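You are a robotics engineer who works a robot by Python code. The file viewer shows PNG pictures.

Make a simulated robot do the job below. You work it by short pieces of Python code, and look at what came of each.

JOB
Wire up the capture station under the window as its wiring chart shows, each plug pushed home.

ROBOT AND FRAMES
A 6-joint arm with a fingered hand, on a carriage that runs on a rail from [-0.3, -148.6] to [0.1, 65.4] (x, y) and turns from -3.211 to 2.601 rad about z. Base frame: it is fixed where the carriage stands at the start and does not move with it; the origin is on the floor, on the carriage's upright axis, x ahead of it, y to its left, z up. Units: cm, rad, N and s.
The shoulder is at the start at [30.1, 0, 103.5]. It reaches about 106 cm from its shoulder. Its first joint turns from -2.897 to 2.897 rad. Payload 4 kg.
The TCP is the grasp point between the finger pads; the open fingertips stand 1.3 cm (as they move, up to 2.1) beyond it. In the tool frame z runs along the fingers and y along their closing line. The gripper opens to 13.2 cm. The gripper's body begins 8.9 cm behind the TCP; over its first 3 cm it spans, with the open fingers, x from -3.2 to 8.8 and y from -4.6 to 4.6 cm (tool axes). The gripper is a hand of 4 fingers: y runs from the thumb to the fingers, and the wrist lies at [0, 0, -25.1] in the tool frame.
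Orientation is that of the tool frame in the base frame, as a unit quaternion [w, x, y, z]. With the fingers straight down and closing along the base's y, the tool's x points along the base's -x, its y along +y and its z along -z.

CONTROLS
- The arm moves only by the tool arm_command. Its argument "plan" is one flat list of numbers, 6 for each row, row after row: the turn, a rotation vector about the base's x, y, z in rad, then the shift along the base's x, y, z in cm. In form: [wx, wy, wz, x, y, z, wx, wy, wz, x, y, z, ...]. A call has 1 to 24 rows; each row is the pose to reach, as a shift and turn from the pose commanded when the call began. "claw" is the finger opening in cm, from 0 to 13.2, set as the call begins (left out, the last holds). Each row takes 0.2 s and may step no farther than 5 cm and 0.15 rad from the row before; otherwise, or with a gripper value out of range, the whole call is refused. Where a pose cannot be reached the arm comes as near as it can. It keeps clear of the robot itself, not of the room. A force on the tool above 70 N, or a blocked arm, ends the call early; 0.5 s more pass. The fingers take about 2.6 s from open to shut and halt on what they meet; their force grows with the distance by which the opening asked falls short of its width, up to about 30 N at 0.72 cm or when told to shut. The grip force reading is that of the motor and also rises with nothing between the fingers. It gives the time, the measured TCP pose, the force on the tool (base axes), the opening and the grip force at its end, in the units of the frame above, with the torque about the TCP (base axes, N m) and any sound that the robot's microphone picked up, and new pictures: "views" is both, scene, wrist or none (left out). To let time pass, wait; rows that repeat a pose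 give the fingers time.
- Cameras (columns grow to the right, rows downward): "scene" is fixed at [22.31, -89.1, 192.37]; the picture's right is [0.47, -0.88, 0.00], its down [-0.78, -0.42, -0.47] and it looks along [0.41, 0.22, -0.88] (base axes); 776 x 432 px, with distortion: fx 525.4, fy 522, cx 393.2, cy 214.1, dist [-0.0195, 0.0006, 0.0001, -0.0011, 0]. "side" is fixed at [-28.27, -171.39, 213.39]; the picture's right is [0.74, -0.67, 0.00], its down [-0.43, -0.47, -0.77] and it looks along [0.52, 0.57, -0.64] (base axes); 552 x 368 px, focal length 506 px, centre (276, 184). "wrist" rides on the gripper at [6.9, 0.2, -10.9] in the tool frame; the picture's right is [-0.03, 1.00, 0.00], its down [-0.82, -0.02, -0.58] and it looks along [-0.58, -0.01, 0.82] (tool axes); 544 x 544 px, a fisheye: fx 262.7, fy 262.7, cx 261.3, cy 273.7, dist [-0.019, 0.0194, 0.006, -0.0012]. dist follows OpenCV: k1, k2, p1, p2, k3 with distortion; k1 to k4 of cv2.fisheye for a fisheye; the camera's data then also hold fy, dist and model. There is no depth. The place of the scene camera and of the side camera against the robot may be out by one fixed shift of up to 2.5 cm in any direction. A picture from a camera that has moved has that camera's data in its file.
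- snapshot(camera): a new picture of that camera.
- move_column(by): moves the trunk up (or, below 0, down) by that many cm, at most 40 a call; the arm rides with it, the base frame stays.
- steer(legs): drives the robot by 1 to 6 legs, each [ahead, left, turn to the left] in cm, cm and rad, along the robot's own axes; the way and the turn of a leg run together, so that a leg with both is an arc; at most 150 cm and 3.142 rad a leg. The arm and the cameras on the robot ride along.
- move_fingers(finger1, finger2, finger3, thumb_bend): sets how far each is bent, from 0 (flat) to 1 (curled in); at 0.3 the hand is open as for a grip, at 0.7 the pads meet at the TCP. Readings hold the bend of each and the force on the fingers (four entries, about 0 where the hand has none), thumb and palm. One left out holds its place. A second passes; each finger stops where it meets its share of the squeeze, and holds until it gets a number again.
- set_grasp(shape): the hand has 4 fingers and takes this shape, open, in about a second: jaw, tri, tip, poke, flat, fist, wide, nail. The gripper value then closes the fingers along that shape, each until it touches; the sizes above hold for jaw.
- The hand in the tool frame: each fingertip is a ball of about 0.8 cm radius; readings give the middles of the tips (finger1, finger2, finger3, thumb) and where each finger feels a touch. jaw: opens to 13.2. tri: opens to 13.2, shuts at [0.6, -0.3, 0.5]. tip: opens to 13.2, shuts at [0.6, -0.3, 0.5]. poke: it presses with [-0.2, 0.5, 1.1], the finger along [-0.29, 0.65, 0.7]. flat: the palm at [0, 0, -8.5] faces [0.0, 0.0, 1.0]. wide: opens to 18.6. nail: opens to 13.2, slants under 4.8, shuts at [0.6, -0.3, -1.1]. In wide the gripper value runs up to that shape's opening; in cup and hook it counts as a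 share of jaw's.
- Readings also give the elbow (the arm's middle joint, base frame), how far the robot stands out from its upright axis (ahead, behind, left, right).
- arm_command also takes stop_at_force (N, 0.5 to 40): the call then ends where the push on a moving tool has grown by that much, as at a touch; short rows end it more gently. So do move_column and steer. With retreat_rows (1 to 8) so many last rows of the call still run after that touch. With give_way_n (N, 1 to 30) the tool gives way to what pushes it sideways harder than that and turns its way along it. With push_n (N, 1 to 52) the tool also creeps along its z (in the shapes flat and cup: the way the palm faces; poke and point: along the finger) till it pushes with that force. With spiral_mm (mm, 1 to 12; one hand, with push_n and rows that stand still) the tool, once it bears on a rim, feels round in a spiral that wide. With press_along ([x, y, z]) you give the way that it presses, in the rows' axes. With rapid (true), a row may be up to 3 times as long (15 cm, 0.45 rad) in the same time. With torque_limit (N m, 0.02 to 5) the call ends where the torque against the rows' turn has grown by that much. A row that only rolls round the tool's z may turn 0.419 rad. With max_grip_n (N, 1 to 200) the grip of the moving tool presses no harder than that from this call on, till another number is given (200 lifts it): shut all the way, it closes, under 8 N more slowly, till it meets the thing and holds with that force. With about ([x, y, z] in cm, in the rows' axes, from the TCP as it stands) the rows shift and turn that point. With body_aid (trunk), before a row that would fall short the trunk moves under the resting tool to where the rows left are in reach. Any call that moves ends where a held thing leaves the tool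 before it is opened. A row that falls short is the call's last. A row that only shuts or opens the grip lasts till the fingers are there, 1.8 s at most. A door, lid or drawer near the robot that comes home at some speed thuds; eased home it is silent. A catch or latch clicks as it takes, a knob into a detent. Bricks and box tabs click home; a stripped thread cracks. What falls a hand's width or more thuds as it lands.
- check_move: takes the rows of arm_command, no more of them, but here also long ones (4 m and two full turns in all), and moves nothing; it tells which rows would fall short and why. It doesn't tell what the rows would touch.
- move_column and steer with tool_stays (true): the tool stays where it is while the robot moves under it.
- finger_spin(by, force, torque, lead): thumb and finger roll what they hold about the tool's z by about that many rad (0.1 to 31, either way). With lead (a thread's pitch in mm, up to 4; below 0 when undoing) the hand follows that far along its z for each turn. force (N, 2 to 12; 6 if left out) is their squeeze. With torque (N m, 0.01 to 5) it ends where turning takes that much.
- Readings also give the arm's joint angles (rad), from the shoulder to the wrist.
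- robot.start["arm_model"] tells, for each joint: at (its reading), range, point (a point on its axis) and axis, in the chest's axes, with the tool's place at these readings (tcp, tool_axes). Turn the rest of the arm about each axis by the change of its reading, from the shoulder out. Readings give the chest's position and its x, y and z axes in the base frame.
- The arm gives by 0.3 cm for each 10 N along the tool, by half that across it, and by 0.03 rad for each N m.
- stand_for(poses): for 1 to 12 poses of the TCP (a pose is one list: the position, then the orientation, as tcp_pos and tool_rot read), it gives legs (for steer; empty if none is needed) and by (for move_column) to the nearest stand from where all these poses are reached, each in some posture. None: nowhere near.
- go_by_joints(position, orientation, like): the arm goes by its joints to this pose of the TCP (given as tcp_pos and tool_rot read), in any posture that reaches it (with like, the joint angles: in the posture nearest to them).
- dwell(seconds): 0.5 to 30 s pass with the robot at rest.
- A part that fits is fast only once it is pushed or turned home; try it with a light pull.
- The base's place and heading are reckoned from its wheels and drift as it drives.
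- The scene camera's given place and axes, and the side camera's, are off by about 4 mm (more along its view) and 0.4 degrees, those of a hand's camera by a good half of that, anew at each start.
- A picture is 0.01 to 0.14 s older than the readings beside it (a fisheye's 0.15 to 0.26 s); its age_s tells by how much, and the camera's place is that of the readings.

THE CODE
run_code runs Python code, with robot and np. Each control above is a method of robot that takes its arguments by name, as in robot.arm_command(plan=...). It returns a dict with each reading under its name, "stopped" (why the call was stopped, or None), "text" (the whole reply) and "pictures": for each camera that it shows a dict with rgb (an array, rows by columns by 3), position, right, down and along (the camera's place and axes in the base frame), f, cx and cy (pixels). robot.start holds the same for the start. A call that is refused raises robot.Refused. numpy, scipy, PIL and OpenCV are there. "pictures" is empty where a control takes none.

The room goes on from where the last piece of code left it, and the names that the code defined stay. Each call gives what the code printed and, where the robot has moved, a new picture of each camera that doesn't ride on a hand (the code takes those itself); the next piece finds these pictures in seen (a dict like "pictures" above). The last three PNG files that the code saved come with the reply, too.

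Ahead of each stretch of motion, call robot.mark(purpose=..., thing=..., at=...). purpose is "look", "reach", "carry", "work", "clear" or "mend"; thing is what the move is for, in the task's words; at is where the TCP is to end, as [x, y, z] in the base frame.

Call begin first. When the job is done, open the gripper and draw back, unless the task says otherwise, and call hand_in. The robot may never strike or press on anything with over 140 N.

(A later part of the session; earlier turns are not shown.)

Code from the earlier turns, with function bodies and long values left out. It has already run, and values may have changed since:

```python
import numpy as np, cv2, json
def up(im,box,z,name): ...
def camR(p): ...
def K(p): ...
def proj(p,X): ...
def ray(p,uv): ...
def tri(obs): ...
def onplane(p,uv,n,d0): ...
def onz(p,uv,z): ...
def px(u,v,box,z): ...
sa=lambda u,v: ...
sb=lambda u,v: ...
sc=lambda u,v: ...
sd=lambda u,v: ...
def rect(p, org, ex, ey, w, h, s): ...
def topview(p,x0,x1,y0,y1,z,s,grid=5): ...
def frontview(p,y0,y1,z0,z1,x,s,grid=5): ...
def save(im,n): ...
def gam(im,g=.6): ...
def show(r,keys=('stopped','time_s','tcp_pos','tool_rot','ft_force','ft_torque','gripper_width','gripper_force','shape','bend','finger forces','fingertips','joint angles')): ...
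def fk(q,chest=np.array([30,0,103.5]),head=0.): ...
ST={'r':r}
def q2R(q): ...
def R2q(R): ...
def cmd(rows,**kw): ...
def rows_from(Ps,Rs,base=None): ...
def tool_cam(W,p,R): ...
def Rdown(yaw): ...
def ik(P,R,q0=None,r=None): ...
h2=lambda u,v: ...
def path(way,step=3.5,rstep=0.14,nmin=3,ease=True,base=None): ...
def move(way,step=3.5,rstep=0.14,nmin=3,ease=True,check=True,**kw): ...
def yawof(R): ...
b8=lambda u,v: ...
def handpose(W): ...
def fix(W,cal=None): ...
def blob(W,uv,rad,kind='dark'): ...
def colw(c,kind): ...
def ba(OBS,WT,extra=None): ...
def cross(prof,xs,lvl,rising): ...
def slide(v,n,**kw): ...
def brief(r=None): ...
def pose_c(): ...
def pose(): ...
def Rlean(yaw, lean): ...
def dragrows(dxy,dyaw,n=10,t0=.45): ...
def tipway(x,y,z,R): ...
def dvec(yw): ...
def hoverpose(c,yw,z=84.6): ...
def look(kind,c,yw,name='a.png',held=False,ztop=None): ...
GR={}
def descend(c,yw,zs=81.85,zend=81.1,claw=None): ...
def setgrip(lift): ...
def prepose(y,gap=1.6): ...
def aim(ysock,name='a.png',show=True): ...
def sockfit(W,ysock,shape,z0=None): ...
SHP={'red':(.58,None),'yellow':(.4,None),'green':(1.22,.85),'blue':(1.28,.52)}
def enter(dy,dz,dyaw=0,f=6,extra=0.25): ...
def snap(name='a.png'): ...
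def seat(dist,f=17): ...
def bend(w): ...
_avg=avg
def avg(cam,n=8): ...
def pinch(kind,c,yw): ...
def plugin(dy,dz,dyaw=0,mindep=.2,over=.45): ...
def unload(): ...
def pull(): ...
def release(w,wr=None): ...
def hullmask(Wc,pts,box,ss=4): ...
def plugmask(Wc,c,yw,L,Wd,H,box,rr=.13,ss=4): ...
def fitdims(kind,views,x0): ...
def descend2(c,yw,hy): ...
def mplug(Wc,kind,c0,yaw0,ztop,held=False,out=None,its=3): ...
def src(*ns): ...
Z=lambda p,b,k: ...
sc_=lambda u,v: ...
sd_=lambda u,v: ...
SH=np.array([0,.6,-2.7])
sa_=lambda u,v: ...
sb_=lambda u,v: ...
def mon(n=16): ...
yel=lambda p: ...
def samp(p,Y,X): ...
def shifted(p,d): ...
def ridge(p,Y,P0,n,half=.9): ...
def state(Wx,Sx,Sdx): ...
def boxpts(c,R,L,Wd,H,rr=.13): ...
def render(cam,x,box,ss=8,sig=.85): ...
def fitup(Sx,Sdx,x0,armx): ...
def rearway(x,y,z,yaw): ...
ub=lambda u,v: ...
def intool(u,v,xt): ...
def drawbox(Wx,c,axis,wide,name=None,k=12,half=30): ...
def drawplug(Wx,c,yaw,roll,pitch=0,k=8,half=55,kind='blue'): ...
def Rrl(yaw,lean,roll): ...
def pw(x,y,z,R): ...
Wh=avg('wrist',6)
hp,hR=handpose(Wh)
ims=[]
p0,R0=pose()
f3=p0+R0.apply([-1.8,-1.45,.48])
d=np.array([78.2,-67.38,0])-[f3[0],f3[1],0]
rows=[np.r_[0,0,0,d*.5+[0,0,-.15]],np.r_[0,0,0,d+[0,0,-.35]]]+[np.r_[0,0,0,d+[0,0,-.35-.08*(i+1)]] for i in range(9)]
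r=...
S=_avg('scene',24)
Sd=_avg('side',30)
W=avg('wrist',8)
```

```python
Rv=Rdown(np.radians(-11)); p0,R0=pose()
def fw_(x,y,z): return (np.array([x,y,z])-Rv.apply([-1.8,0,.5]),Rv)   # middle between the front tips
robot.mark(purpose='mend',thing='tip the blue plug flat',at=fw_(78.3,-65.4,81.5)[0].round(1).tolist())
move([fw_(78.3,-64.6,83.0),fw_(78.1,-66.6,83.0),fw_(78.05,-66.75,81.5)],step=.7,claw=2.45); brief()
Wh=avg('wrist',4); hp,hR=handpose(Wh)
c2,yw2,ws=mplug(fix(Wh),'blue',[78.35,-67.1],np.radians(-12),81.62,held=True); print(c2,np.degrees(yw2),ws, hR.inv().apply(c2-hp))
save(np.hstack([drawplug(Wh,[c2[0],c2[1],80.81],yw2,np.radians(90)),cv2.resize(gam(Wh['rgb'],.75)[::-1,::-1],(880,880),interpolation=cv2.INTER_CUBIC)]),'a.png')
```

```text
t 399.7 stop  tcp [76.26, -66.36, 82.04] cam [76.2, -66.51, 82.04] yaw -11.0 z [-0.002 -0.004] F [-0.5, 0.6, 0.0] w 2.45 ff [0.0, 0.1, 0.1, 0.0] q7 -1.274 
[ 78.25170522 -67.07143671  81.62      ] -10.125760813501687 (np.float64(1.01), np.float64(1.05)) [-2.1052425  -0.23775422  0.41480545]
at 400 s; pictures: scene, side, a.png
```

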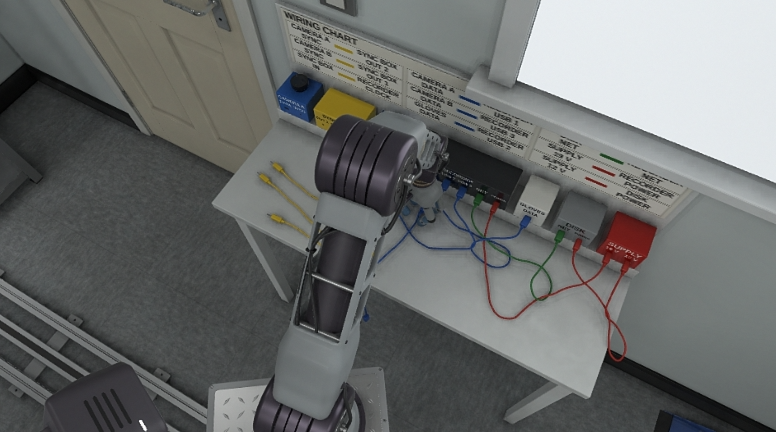

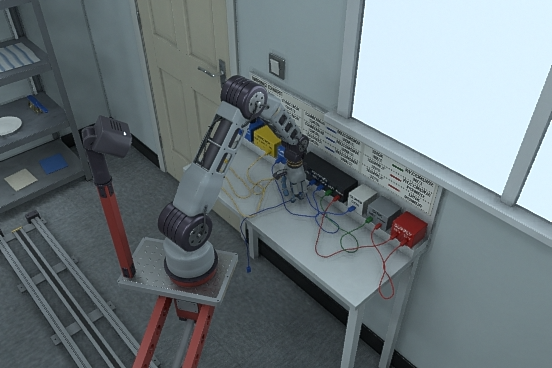

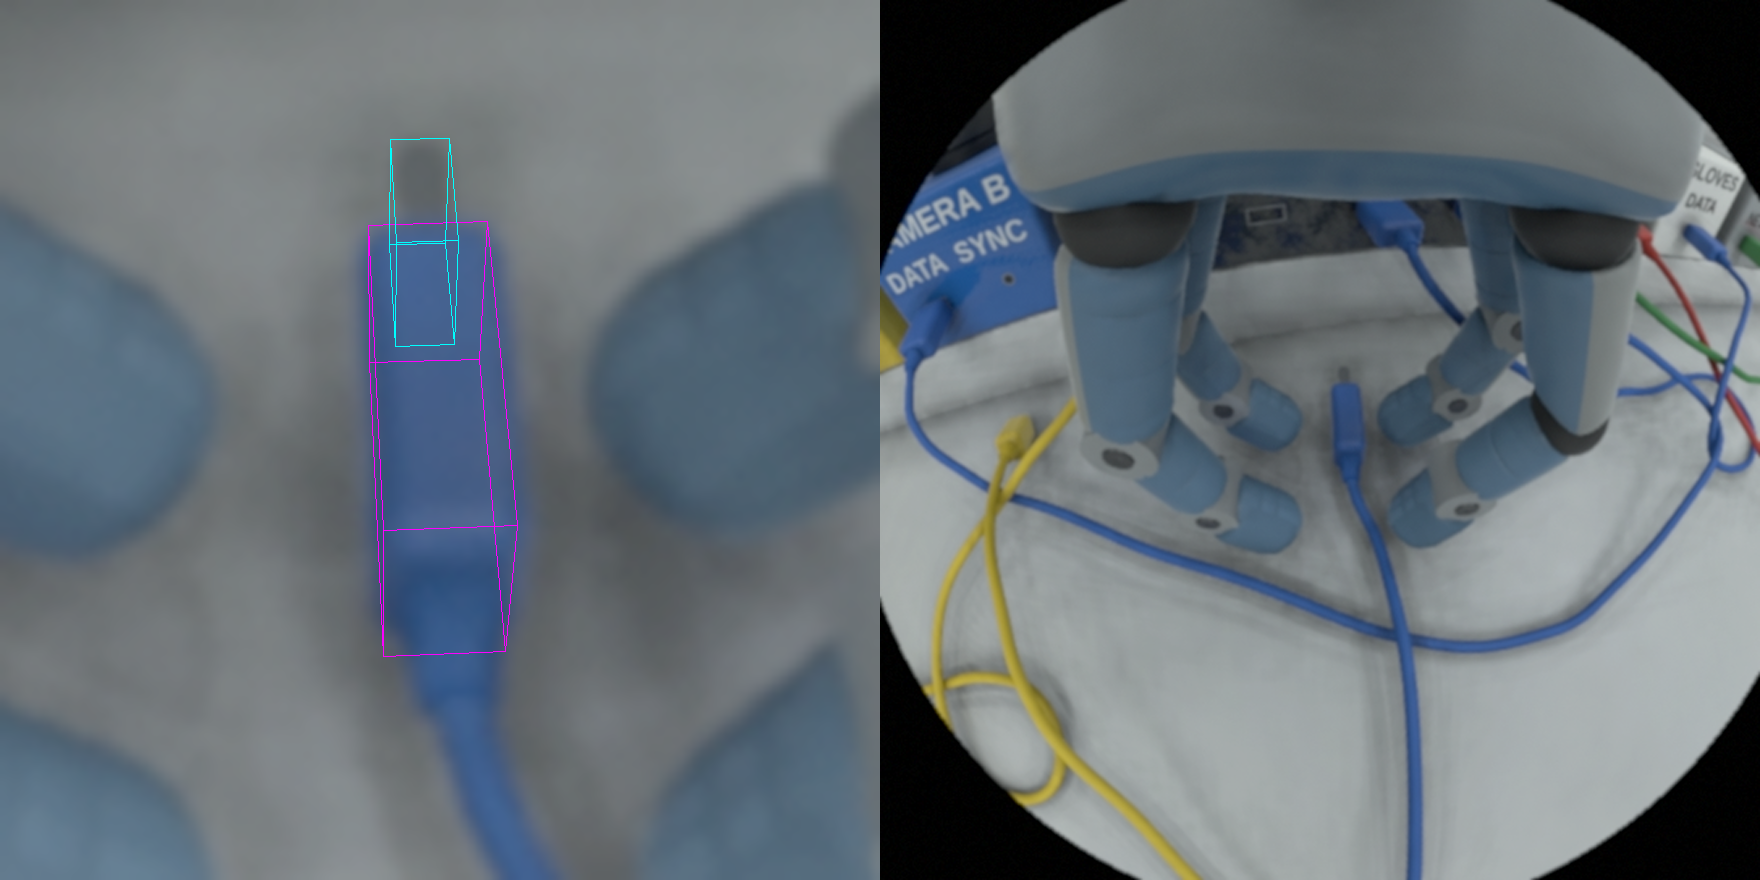

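```python
p0,R0=pose(); nl=R0.apply([0,1,0]); fw=R0.apply([-1,0,0])
r=slide(1.6*nl+.15*fw,4); brief()
W=avg('wrist',4); save(cv2.resize(gam(W['rgb'],.6)[200:360,180:340][::-1,::-1],None,fx=6,fy=6,interpolation=cv2.INTER_CUBIC),'b.png')
```

```text
t 401.0 stop  tcp [76.71, -65.05, 82.07] cam [76.65, -64.97, 81.91] yaw -11.0 z [-0.    -0.002] F [-1.0, -2.0, 0.5] w 2.46 ff [0.0, 0.1, 0.1, 0.1] q7 -1.248
at 401 s; pictures: scene, side, b.png
```

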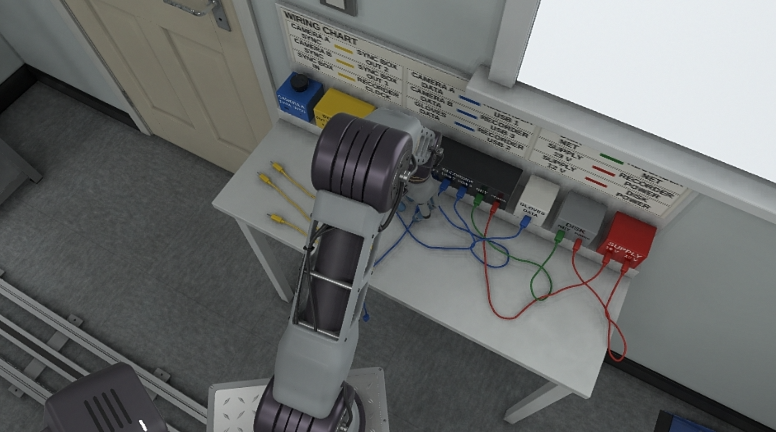

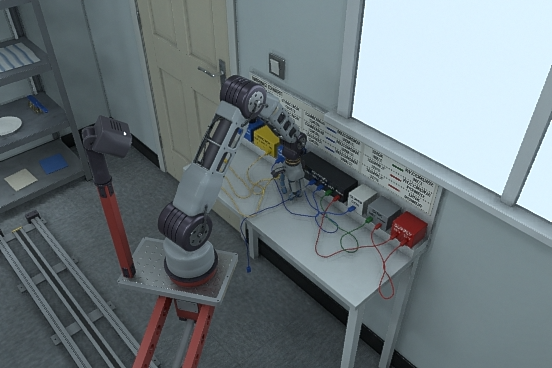

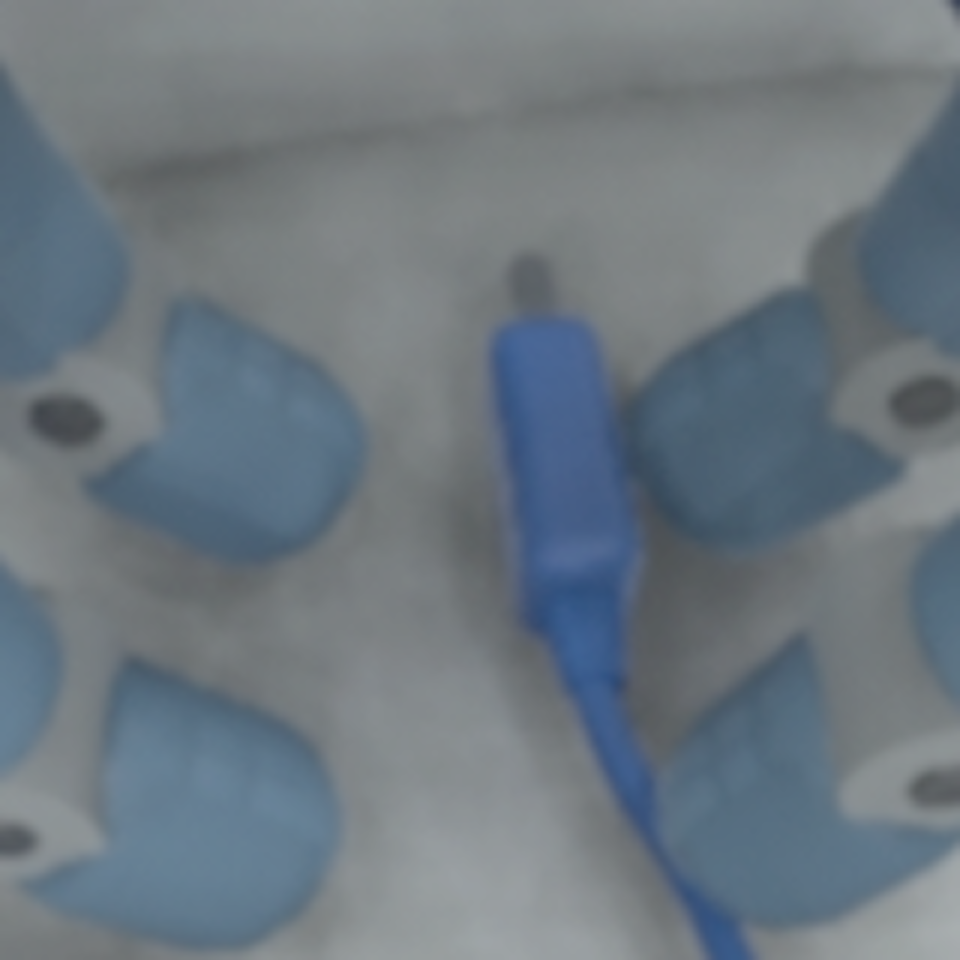

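```python
p0,R0=pose(); nl=R0.apply([0,1,0]); fw=R0.apply([-1,0,0])
prof=[(-.7,-.15),(-1.35,-.22),(-1.7,-.08),(-2.05,.1),(-2.4,.15),(-2.7,.1)]
r=cmd([np.r_[0,0,0,a*nl-.1*fw+[0,0,b]] for a,b in prof]); brief()
W=avg('wrist',4); save(cv2.resize(gam(W['rgb'],.6)[200:360,180:340][::-1,::-1],None,fx=6,fy=6,interpolation=cv2.INTER_CUBIC),'b.png')
```

```text
t 402.6 stop  tcp [76.13, -67.49, 82.02] cam [76.19, -67.69, 82.04] yaw -10.9 z [-0.002 -0.004] F [-0.3, -0.1, 0.4] w 2.49 ff [0.1, 0.0, 0.0, 0.0] q7 -1.295
at 403 s; pictures: scene, side, b.png
```

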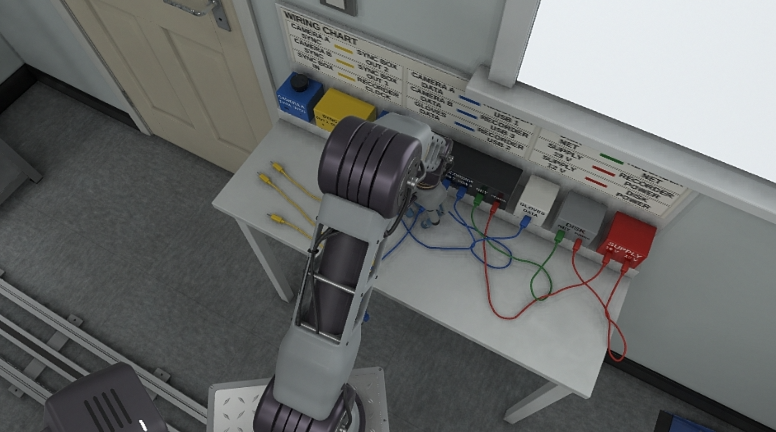

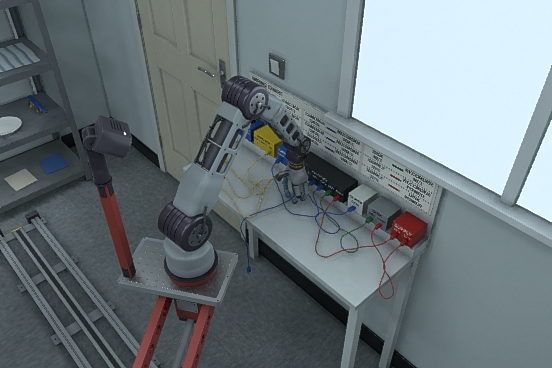

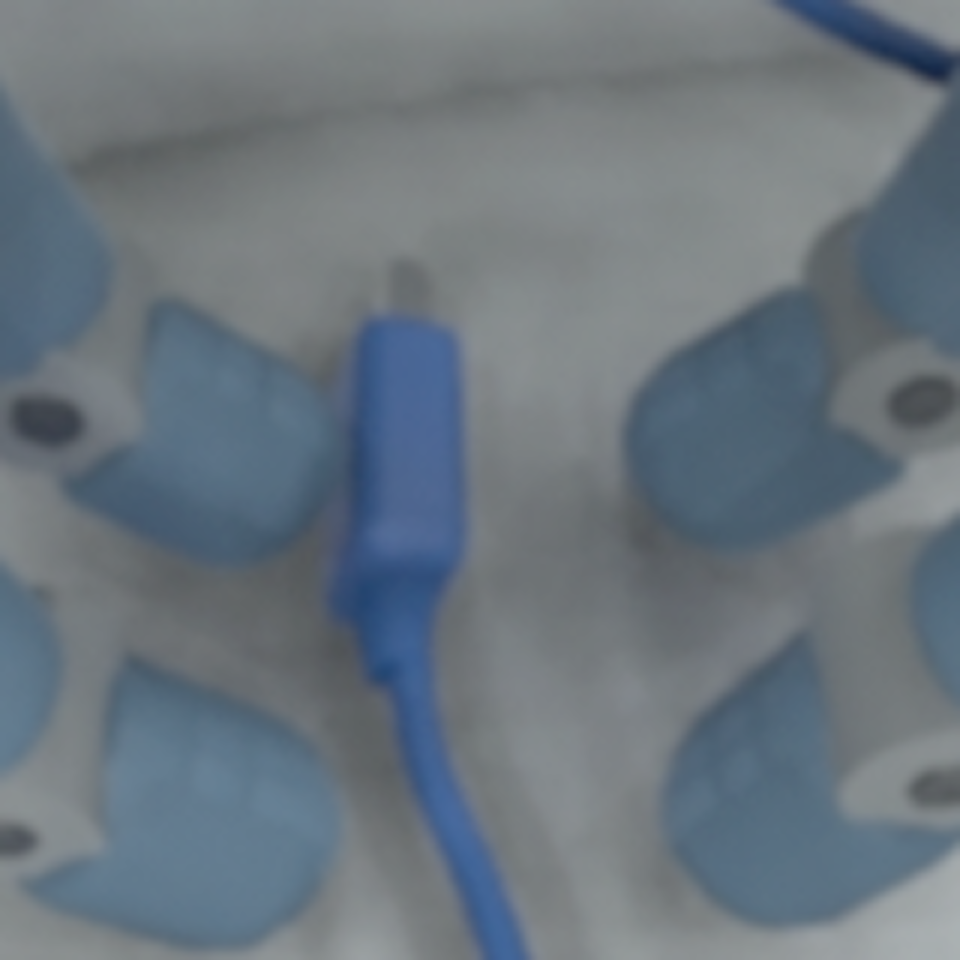

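```python
c=np.array([71.0,-29.3,81.1]); yw=np.radians(78)
P,R=hoverpose(c,yw,84.6); p0,R0=pose()
robot.mark(purpose='reach',thing='yellow plug for SYNC BOX OUT 2',at=[P[0].round(1),P[1].round(1),81.4])
move([(p0+[0,.35,2.2],R0),(p0+[-1.5,3,6.5],Rdown(np.radians(-3))),(np.array([71.5,-42,89.5]),Rdown(np.radians(55))),(np.array([70.6,-33,87]),R),(P,R)],step=2.9,claw=2.0); brief()
Wh,c,yw=look('yellow',c,yw)
S=_avg('scene',8); save(gam(topview(shifted(S,SH),48,88,-92,-48,80.3,24,1),.75),'b.png')
```

```text
t 406.5 stop  tcp [70.35, -31.47, 84.52] cam [70.33, -31.57, 84.47] yaw 77.9 z [-0.006 -0.002] F [-0.1, -0.3, -0.2] w 1.98 ff [0.1, 0.1, 0.0, 0.0] q7 -2.211 
plug [ 71.08 -29.59  81.1 ] yaw 76.4 w [1.08, 1.12]
at 406 s; pictures: scene, side, a.png, b.png
```

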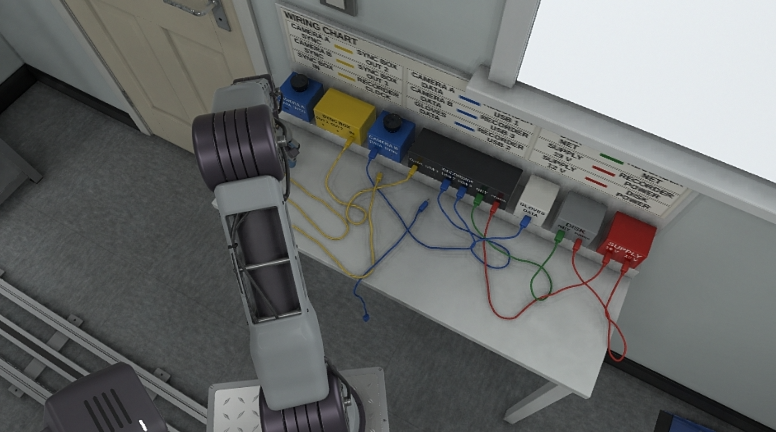

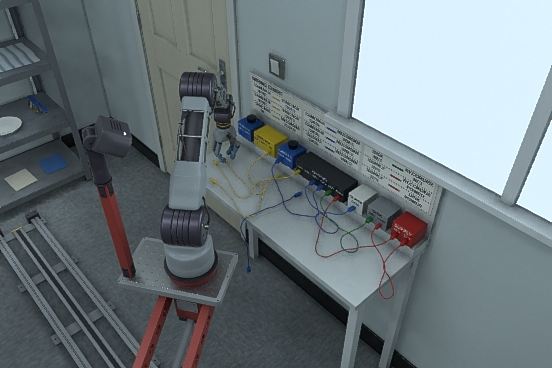

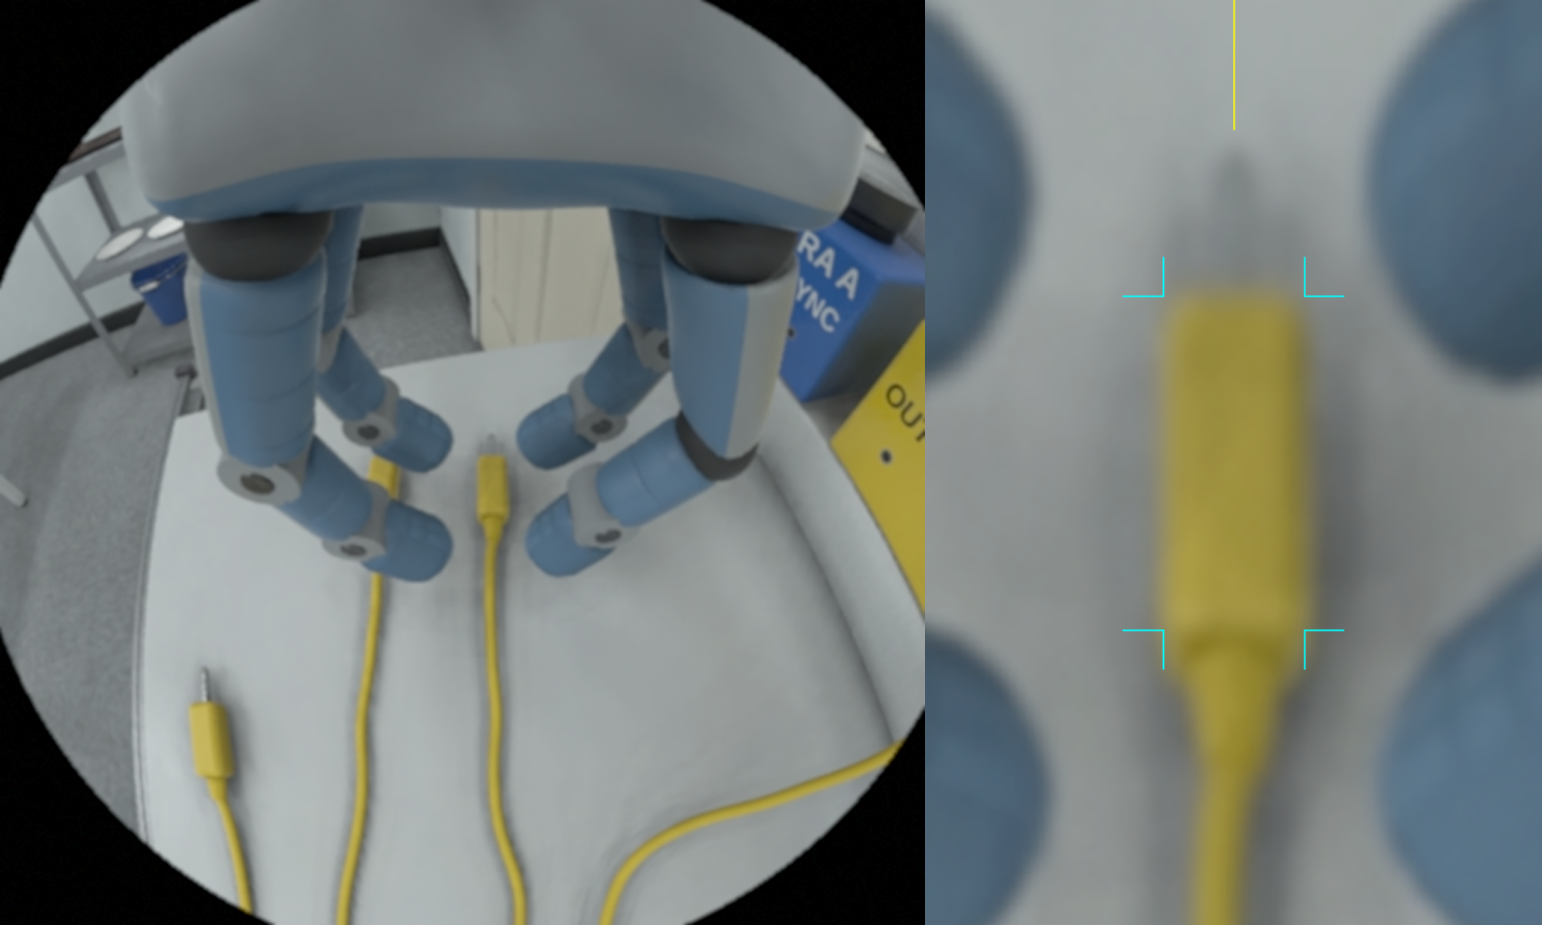

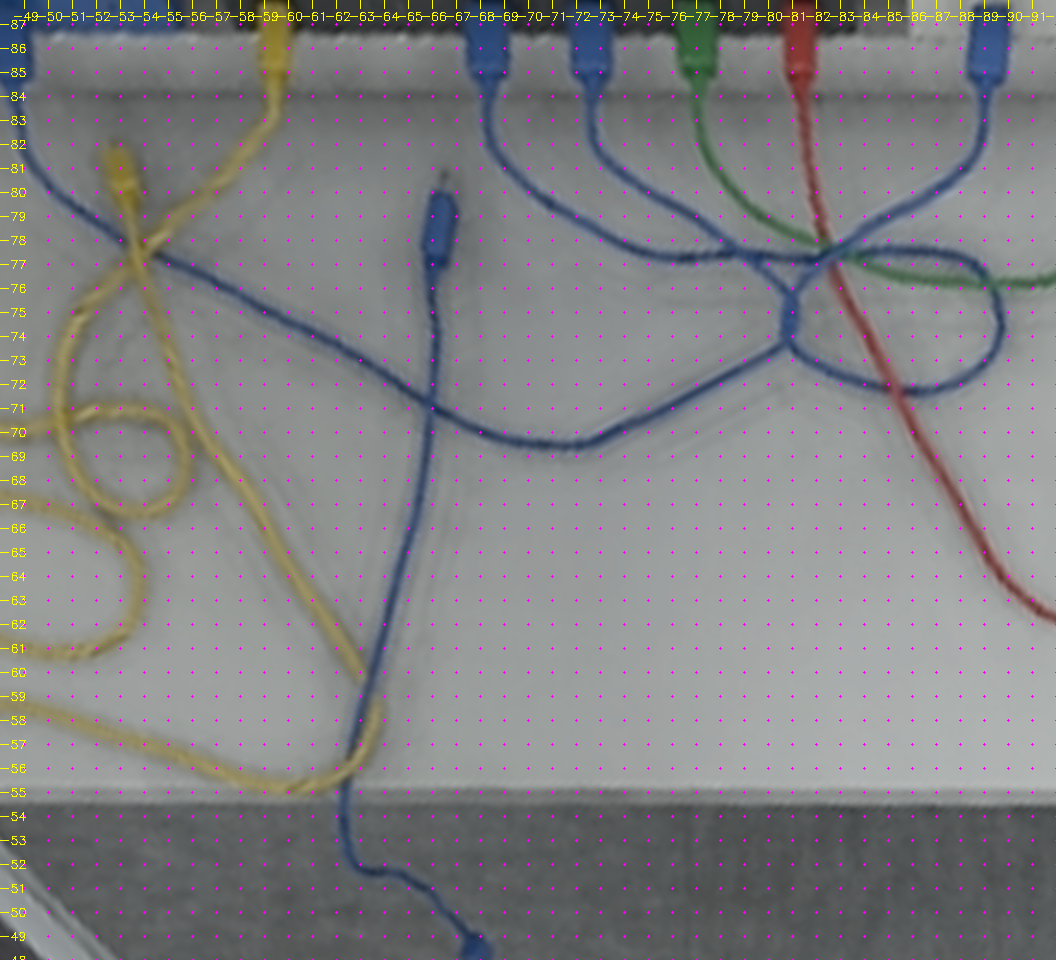

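```python
BACK=2.25
descend(c,yw); unload()
ok=pinch('yellow',c,yw); print(ok)
if ok and 81.25<GR['zpick']<81.55:
    P,R=prepose(-39.55,1.5); p0,R0=pose()
    robot.mark(purpose='carry',thing='yellow plug to SYNC BOX OUT 2',at=P.round(1).tolist())
    move([(p0+[.4,0,2.6],R0),(np.array([74.0,-33.5,86.8]),Rdown(np.radians(45))),(np.array([76.6,-38.2,87.4]),Rdown(np.radians(8))),(P,R)],step=1.8); brief()
    W=aim(-39.55); ys,zs=sockfit(W,-39.55,SHP['yellow'])
```

```text
t 409.9 stop stopped in row 15: the force on the tool changed by as much  tcp [70.46, -31.76, 81.48] cam [70.63, -31.8, 81.32] yaw 76.6 z [ 0.007 -0.005] F [0.4, 0.1, 0.7] w 1.99 ff [0.0, 0.3, 0.0, 0.1] q7 -2.185 
touch [None, [-2.06, 1.71, 1.43], None, None]
t 410.8 stop  tcp [70.46, -31.76, 81.47] cam [70.63, -31.79, 81.31] yaw 76.6 z [ 0.007 -0.005] F [0.16, 0.05, 0.09] w 2.04 ff [0.0, 9.3, 9.2, 0.1] q7 -2.183 
[[1.84, 1.8, 0.43], [-1.76, 1.05, 0.27], [-1.81, -1.13, 0.21], [1.74, -1.8, 0.51]] [None, [-1.73, 0.61, 0.28], [-1.83, -0.65, 0.36], None]
before [-2.28 -0.01  0.29] dyaw 0.1 after [-2.42 -0.    0.29] dyaw -0.1 [1.1, 1.1]
zpick 81.40 lift 0.14
grip [-2.28  0.01  0.14] zaxis 0.70 dyaw -0.1
True
t 414.4 stop  tcp [78.25, -39.55, 86.81] cam [78.33, -39.59, 86.77] yaw 0.1 z [0. 0.] F [0.7, 0.7, -0.7] w 2.04 ff [0.0, 9.2, 9.2, 0.0] q7 -1.028 
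in tool [-2.33 -0.02  0.16] was [-2.28  0.01  0.14] plug yaw 0.0 [1.09, 1.08]
tip [ 83.42 -39.59  86.09] hand [ 78.29 -39.57  86.79] [ 78.29 -39.57  86.79]
socket y -40.19 z(on XF) 86.38 score 2300
at 414 s; pictures: scene, side, c.png, a.png, b.png
```

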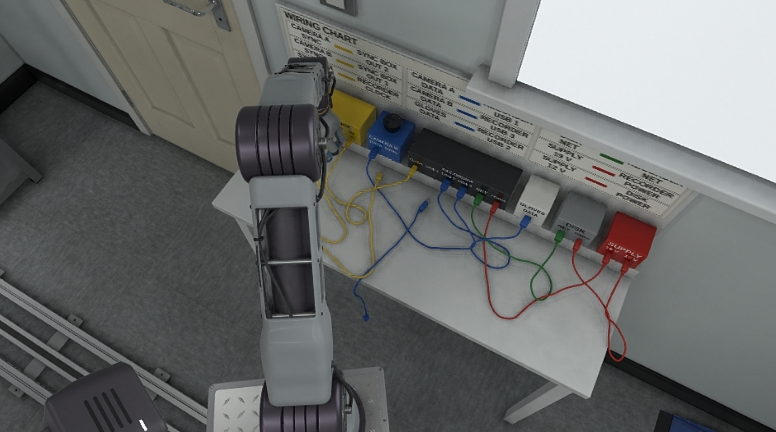

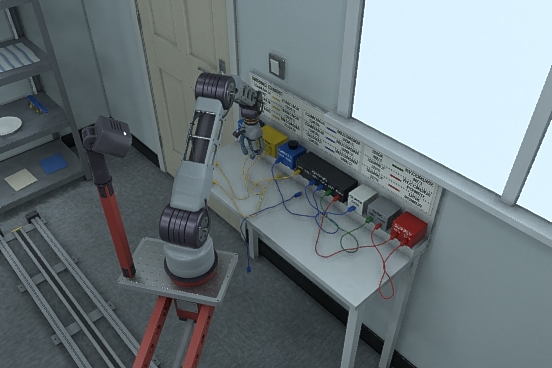

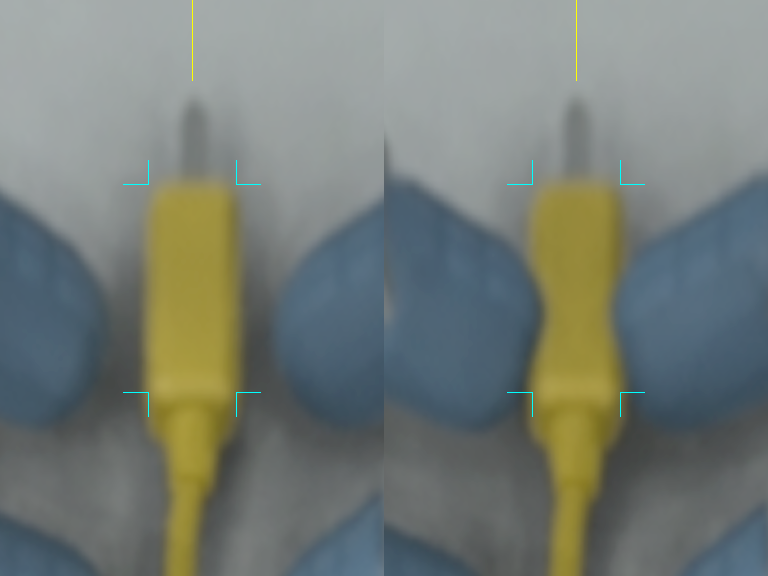

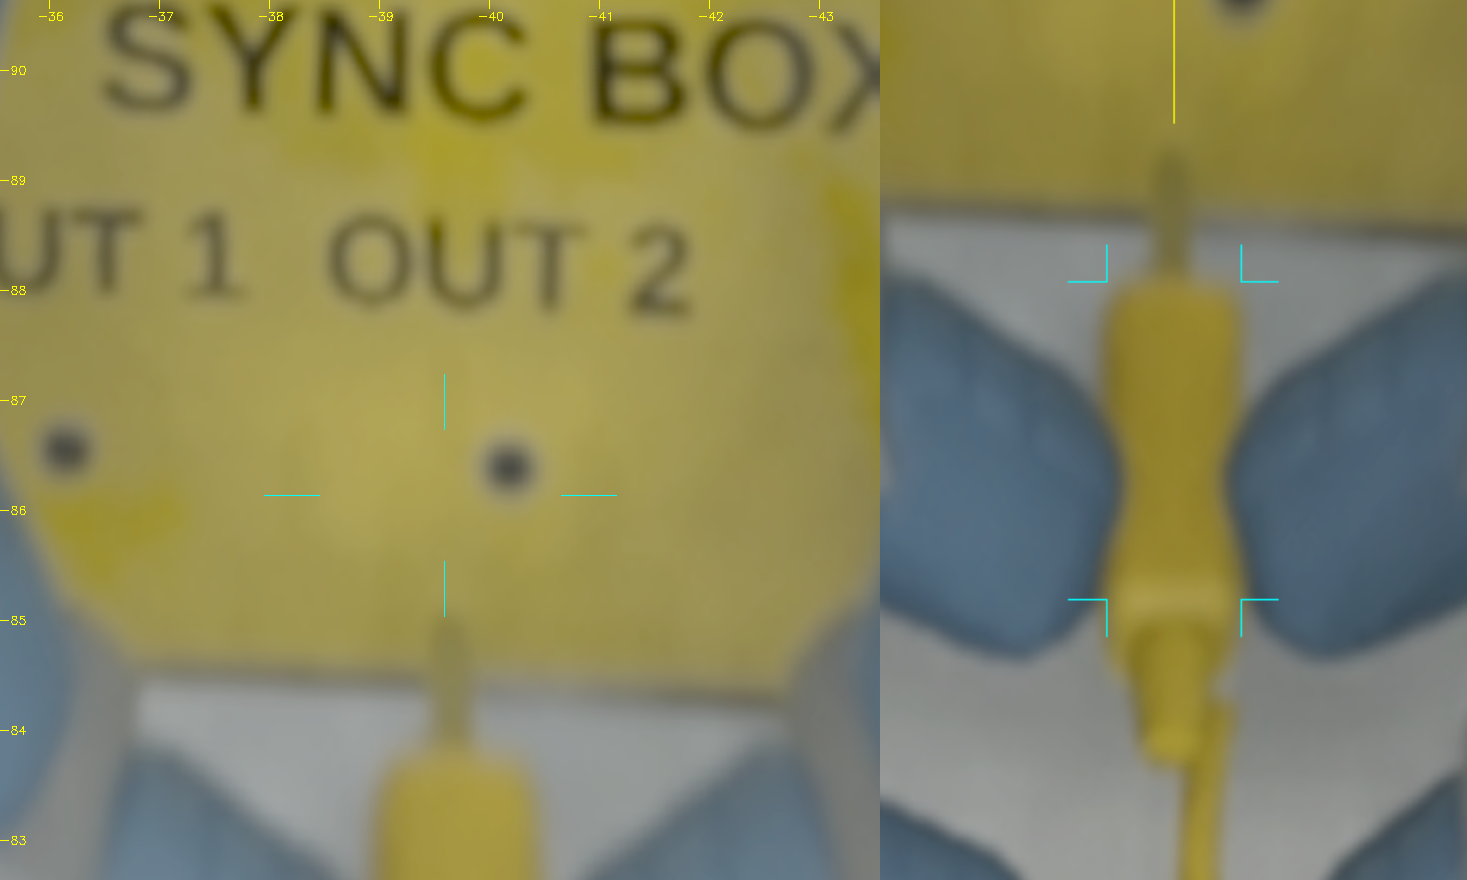

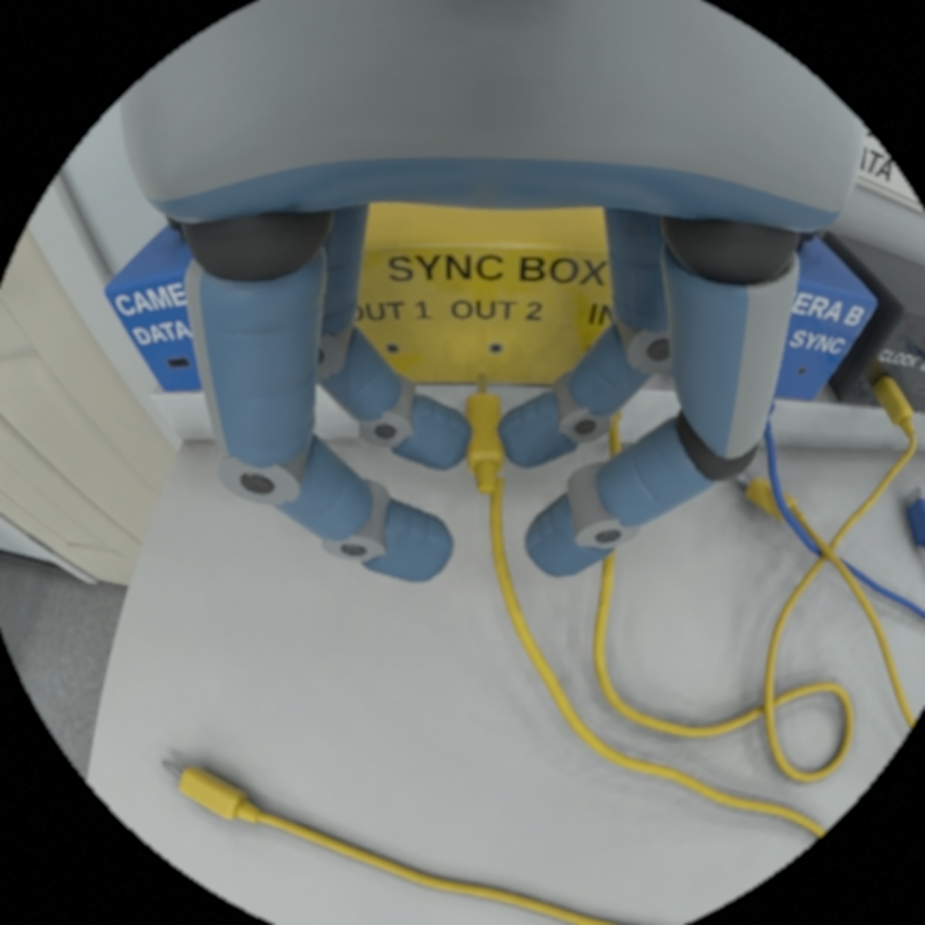

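```python
r=robot.dwell(seconds=0.5); ST['r']=r; brief()
W=aim(-39.55); ys,zs=sockfit(W,-39.55,SHP['yellow']); print(W['age_s'])
```

```text
t 414.9 stop  tcp [78.23, -39.54, 86.83] cam [78.31, -39.57, 86.79] yaw 0.1 z [0. 0.] F [-0.11, 0.17, -0.2] w 2.04 ff [0.0, 9.3, 9.2, 0.1] q7 -1.028 
in tool [-2.32 -0.03  0.16] was [-2.28  0.01  0.14] plug yaw 0.2 [1.09, 1.08]
tip [ 83.4  -39.57  86.11] hand [ 78.27 -39.56  86.81] [ 78.27 -39.56  86.81]
socket y -39.57 z(on XF) 86.36 score 2352
0.209
at 415 s; pictures: scene, side, a.png, b.png
```

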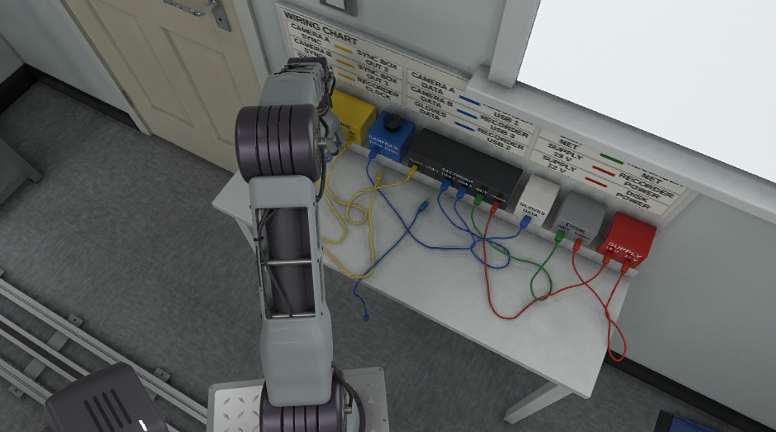

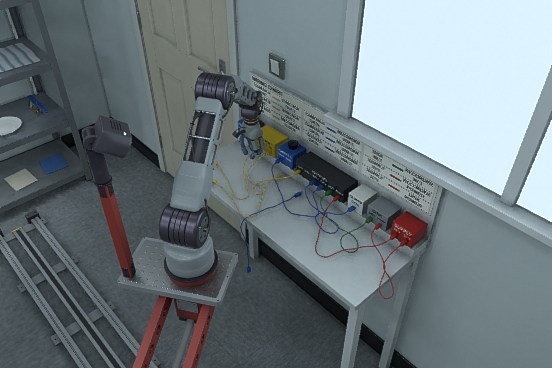

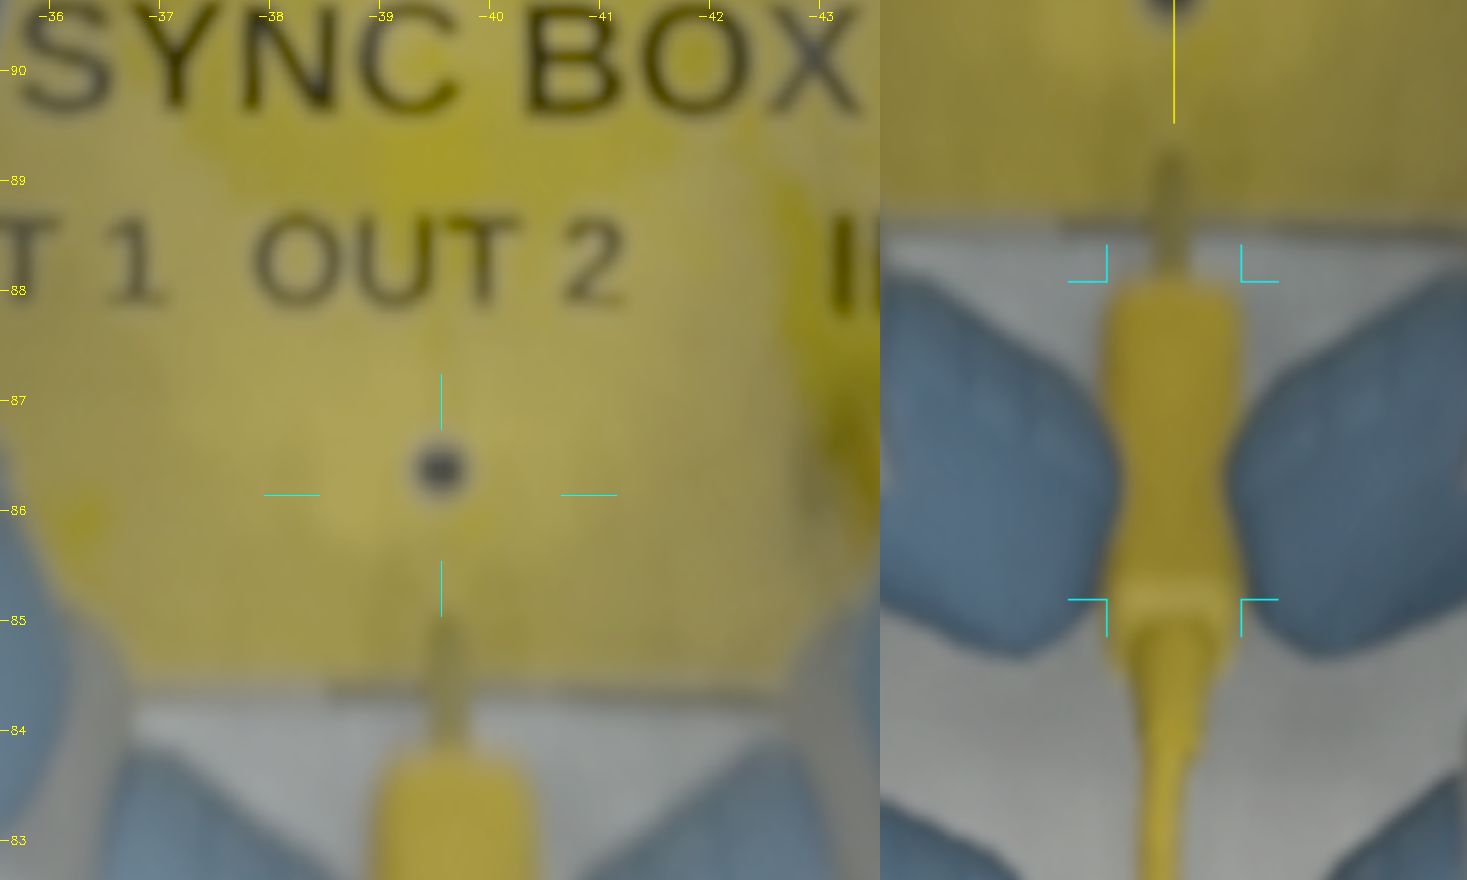

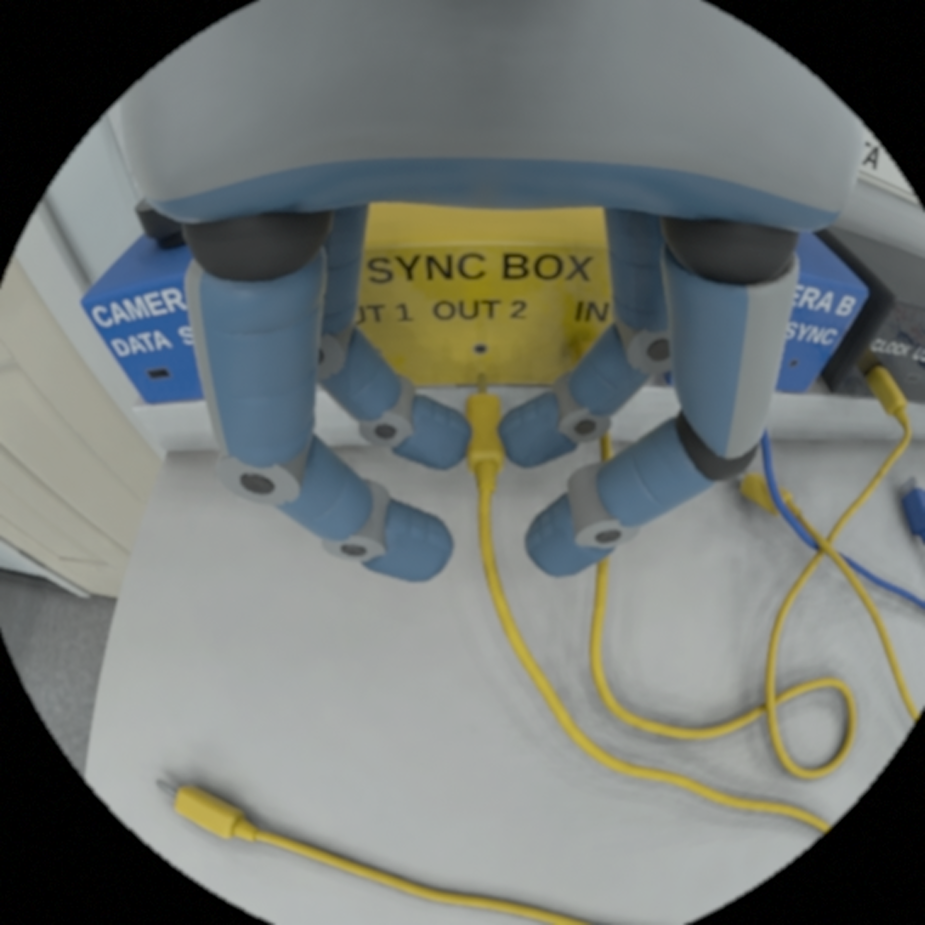

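```python
robot.mark(purpose='work',thing='yellow plug into SYNC BOX OUT 2',at=[81.1,-39.55,86.85])
ok=plugin(0.02,0.06,0,mindep=.35,over=.45); print(ok)
if ok:
    robot.mark(purpose='clear',thing='yellow plug in SYNC BOX OUT 2',at=[77.5,-38.5,90.5])
    release(1.95)
    c=np.array([66.9,-28.5,81.1]); yw=np.radians(75)
    P,R=hoverpose(c,yw,84.6); p0,R0=pose()
    robot.mark(purpose='reach',thing='yellow plug for CAMERA A SYNC',at=[P[0].round(1),P[1].round(1),81.4])
    move([(p0+[-.3,0,2],R0),(p0+[-3.2,.8,3.8],Rdown(np.radians(6))),(np.array([69.5,-32.5,88.5]),Rdown(np.radians(58))),(P+[.1,0,.8],R),(P,R)],step=2.2); brief()
    ST['r']=robot.dwell(seconds=0.5)
    Wh,c,yw=look('yellow',c,yw,name='c.png')
```

```text
t 418.8 stop stopped in row 17: the force on the tool changed by as much  tcp [80.61, -39.47, 86.96] cam [80.64, -39.54, 86.85] yaw 0.1 z [0. 0.] F [-2.1, -0.7, 0.6] w 2.04 ff [0.1, 9.4, 9.3, 0.0] q7 -1.049 
gap was 1.25 depth 1.10 of 1.50
t 420.9 stop  tcp [81.11, -39.49, 86.99] cam [81.01, -39.51, 86.78] yaw -0.0 z [-0.002 -0.002] F [-11.7, -0.7, 0.0] w 2.04 ff [0.1, 9.2, 9.8, 0.0] q7 -1.054 HEARD snap
depth 1.53 [-11.7, -0.7, 0.0]
t 421.8 stop  tcp [81.02, -39.53, 86.86] cam [81.07, -39.37, 86.74] yaw 0.0 z [0.004 0.   ] F [3.34, 0.1, -0.98] w 2.04 ff [0.0, 9.3, 9.7, 0.0] q7 -1.051 
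True
t 422.9 stop  tcp [80.74, -39.52, 87.0] cam [80.8, -39.46, 86.77] yaw 0.1 z [ 0.002 -0.002] F [1.34, -0.12, -0.27] w 2.04 ff [0.0, 0.0, 0.0, 0.0] q7 -1.049 
[[1.84, 1.8, 0.43], [-1.86, 1.78, 0.5], [-1.74, -1.77, 0.51], [1.74, -1.8, 0.51]]
t 426.3 stop  tcp [66.31, -30.71, 84.69] cam [66.23, -30.77, 84.58] yaw 74.7 z [0.003 0.002] F [1.5, 0.1, 0.2] w 2.04 ff [0.1, 0.0, 0.1, 0.1] q7 -2.098 
plug [ 66.82 -28.49  81.1 ] yaw 77.5 w [1.13, 1.12]
at 427 s; pictures: scene, side, a.png, b.png, c.png
```

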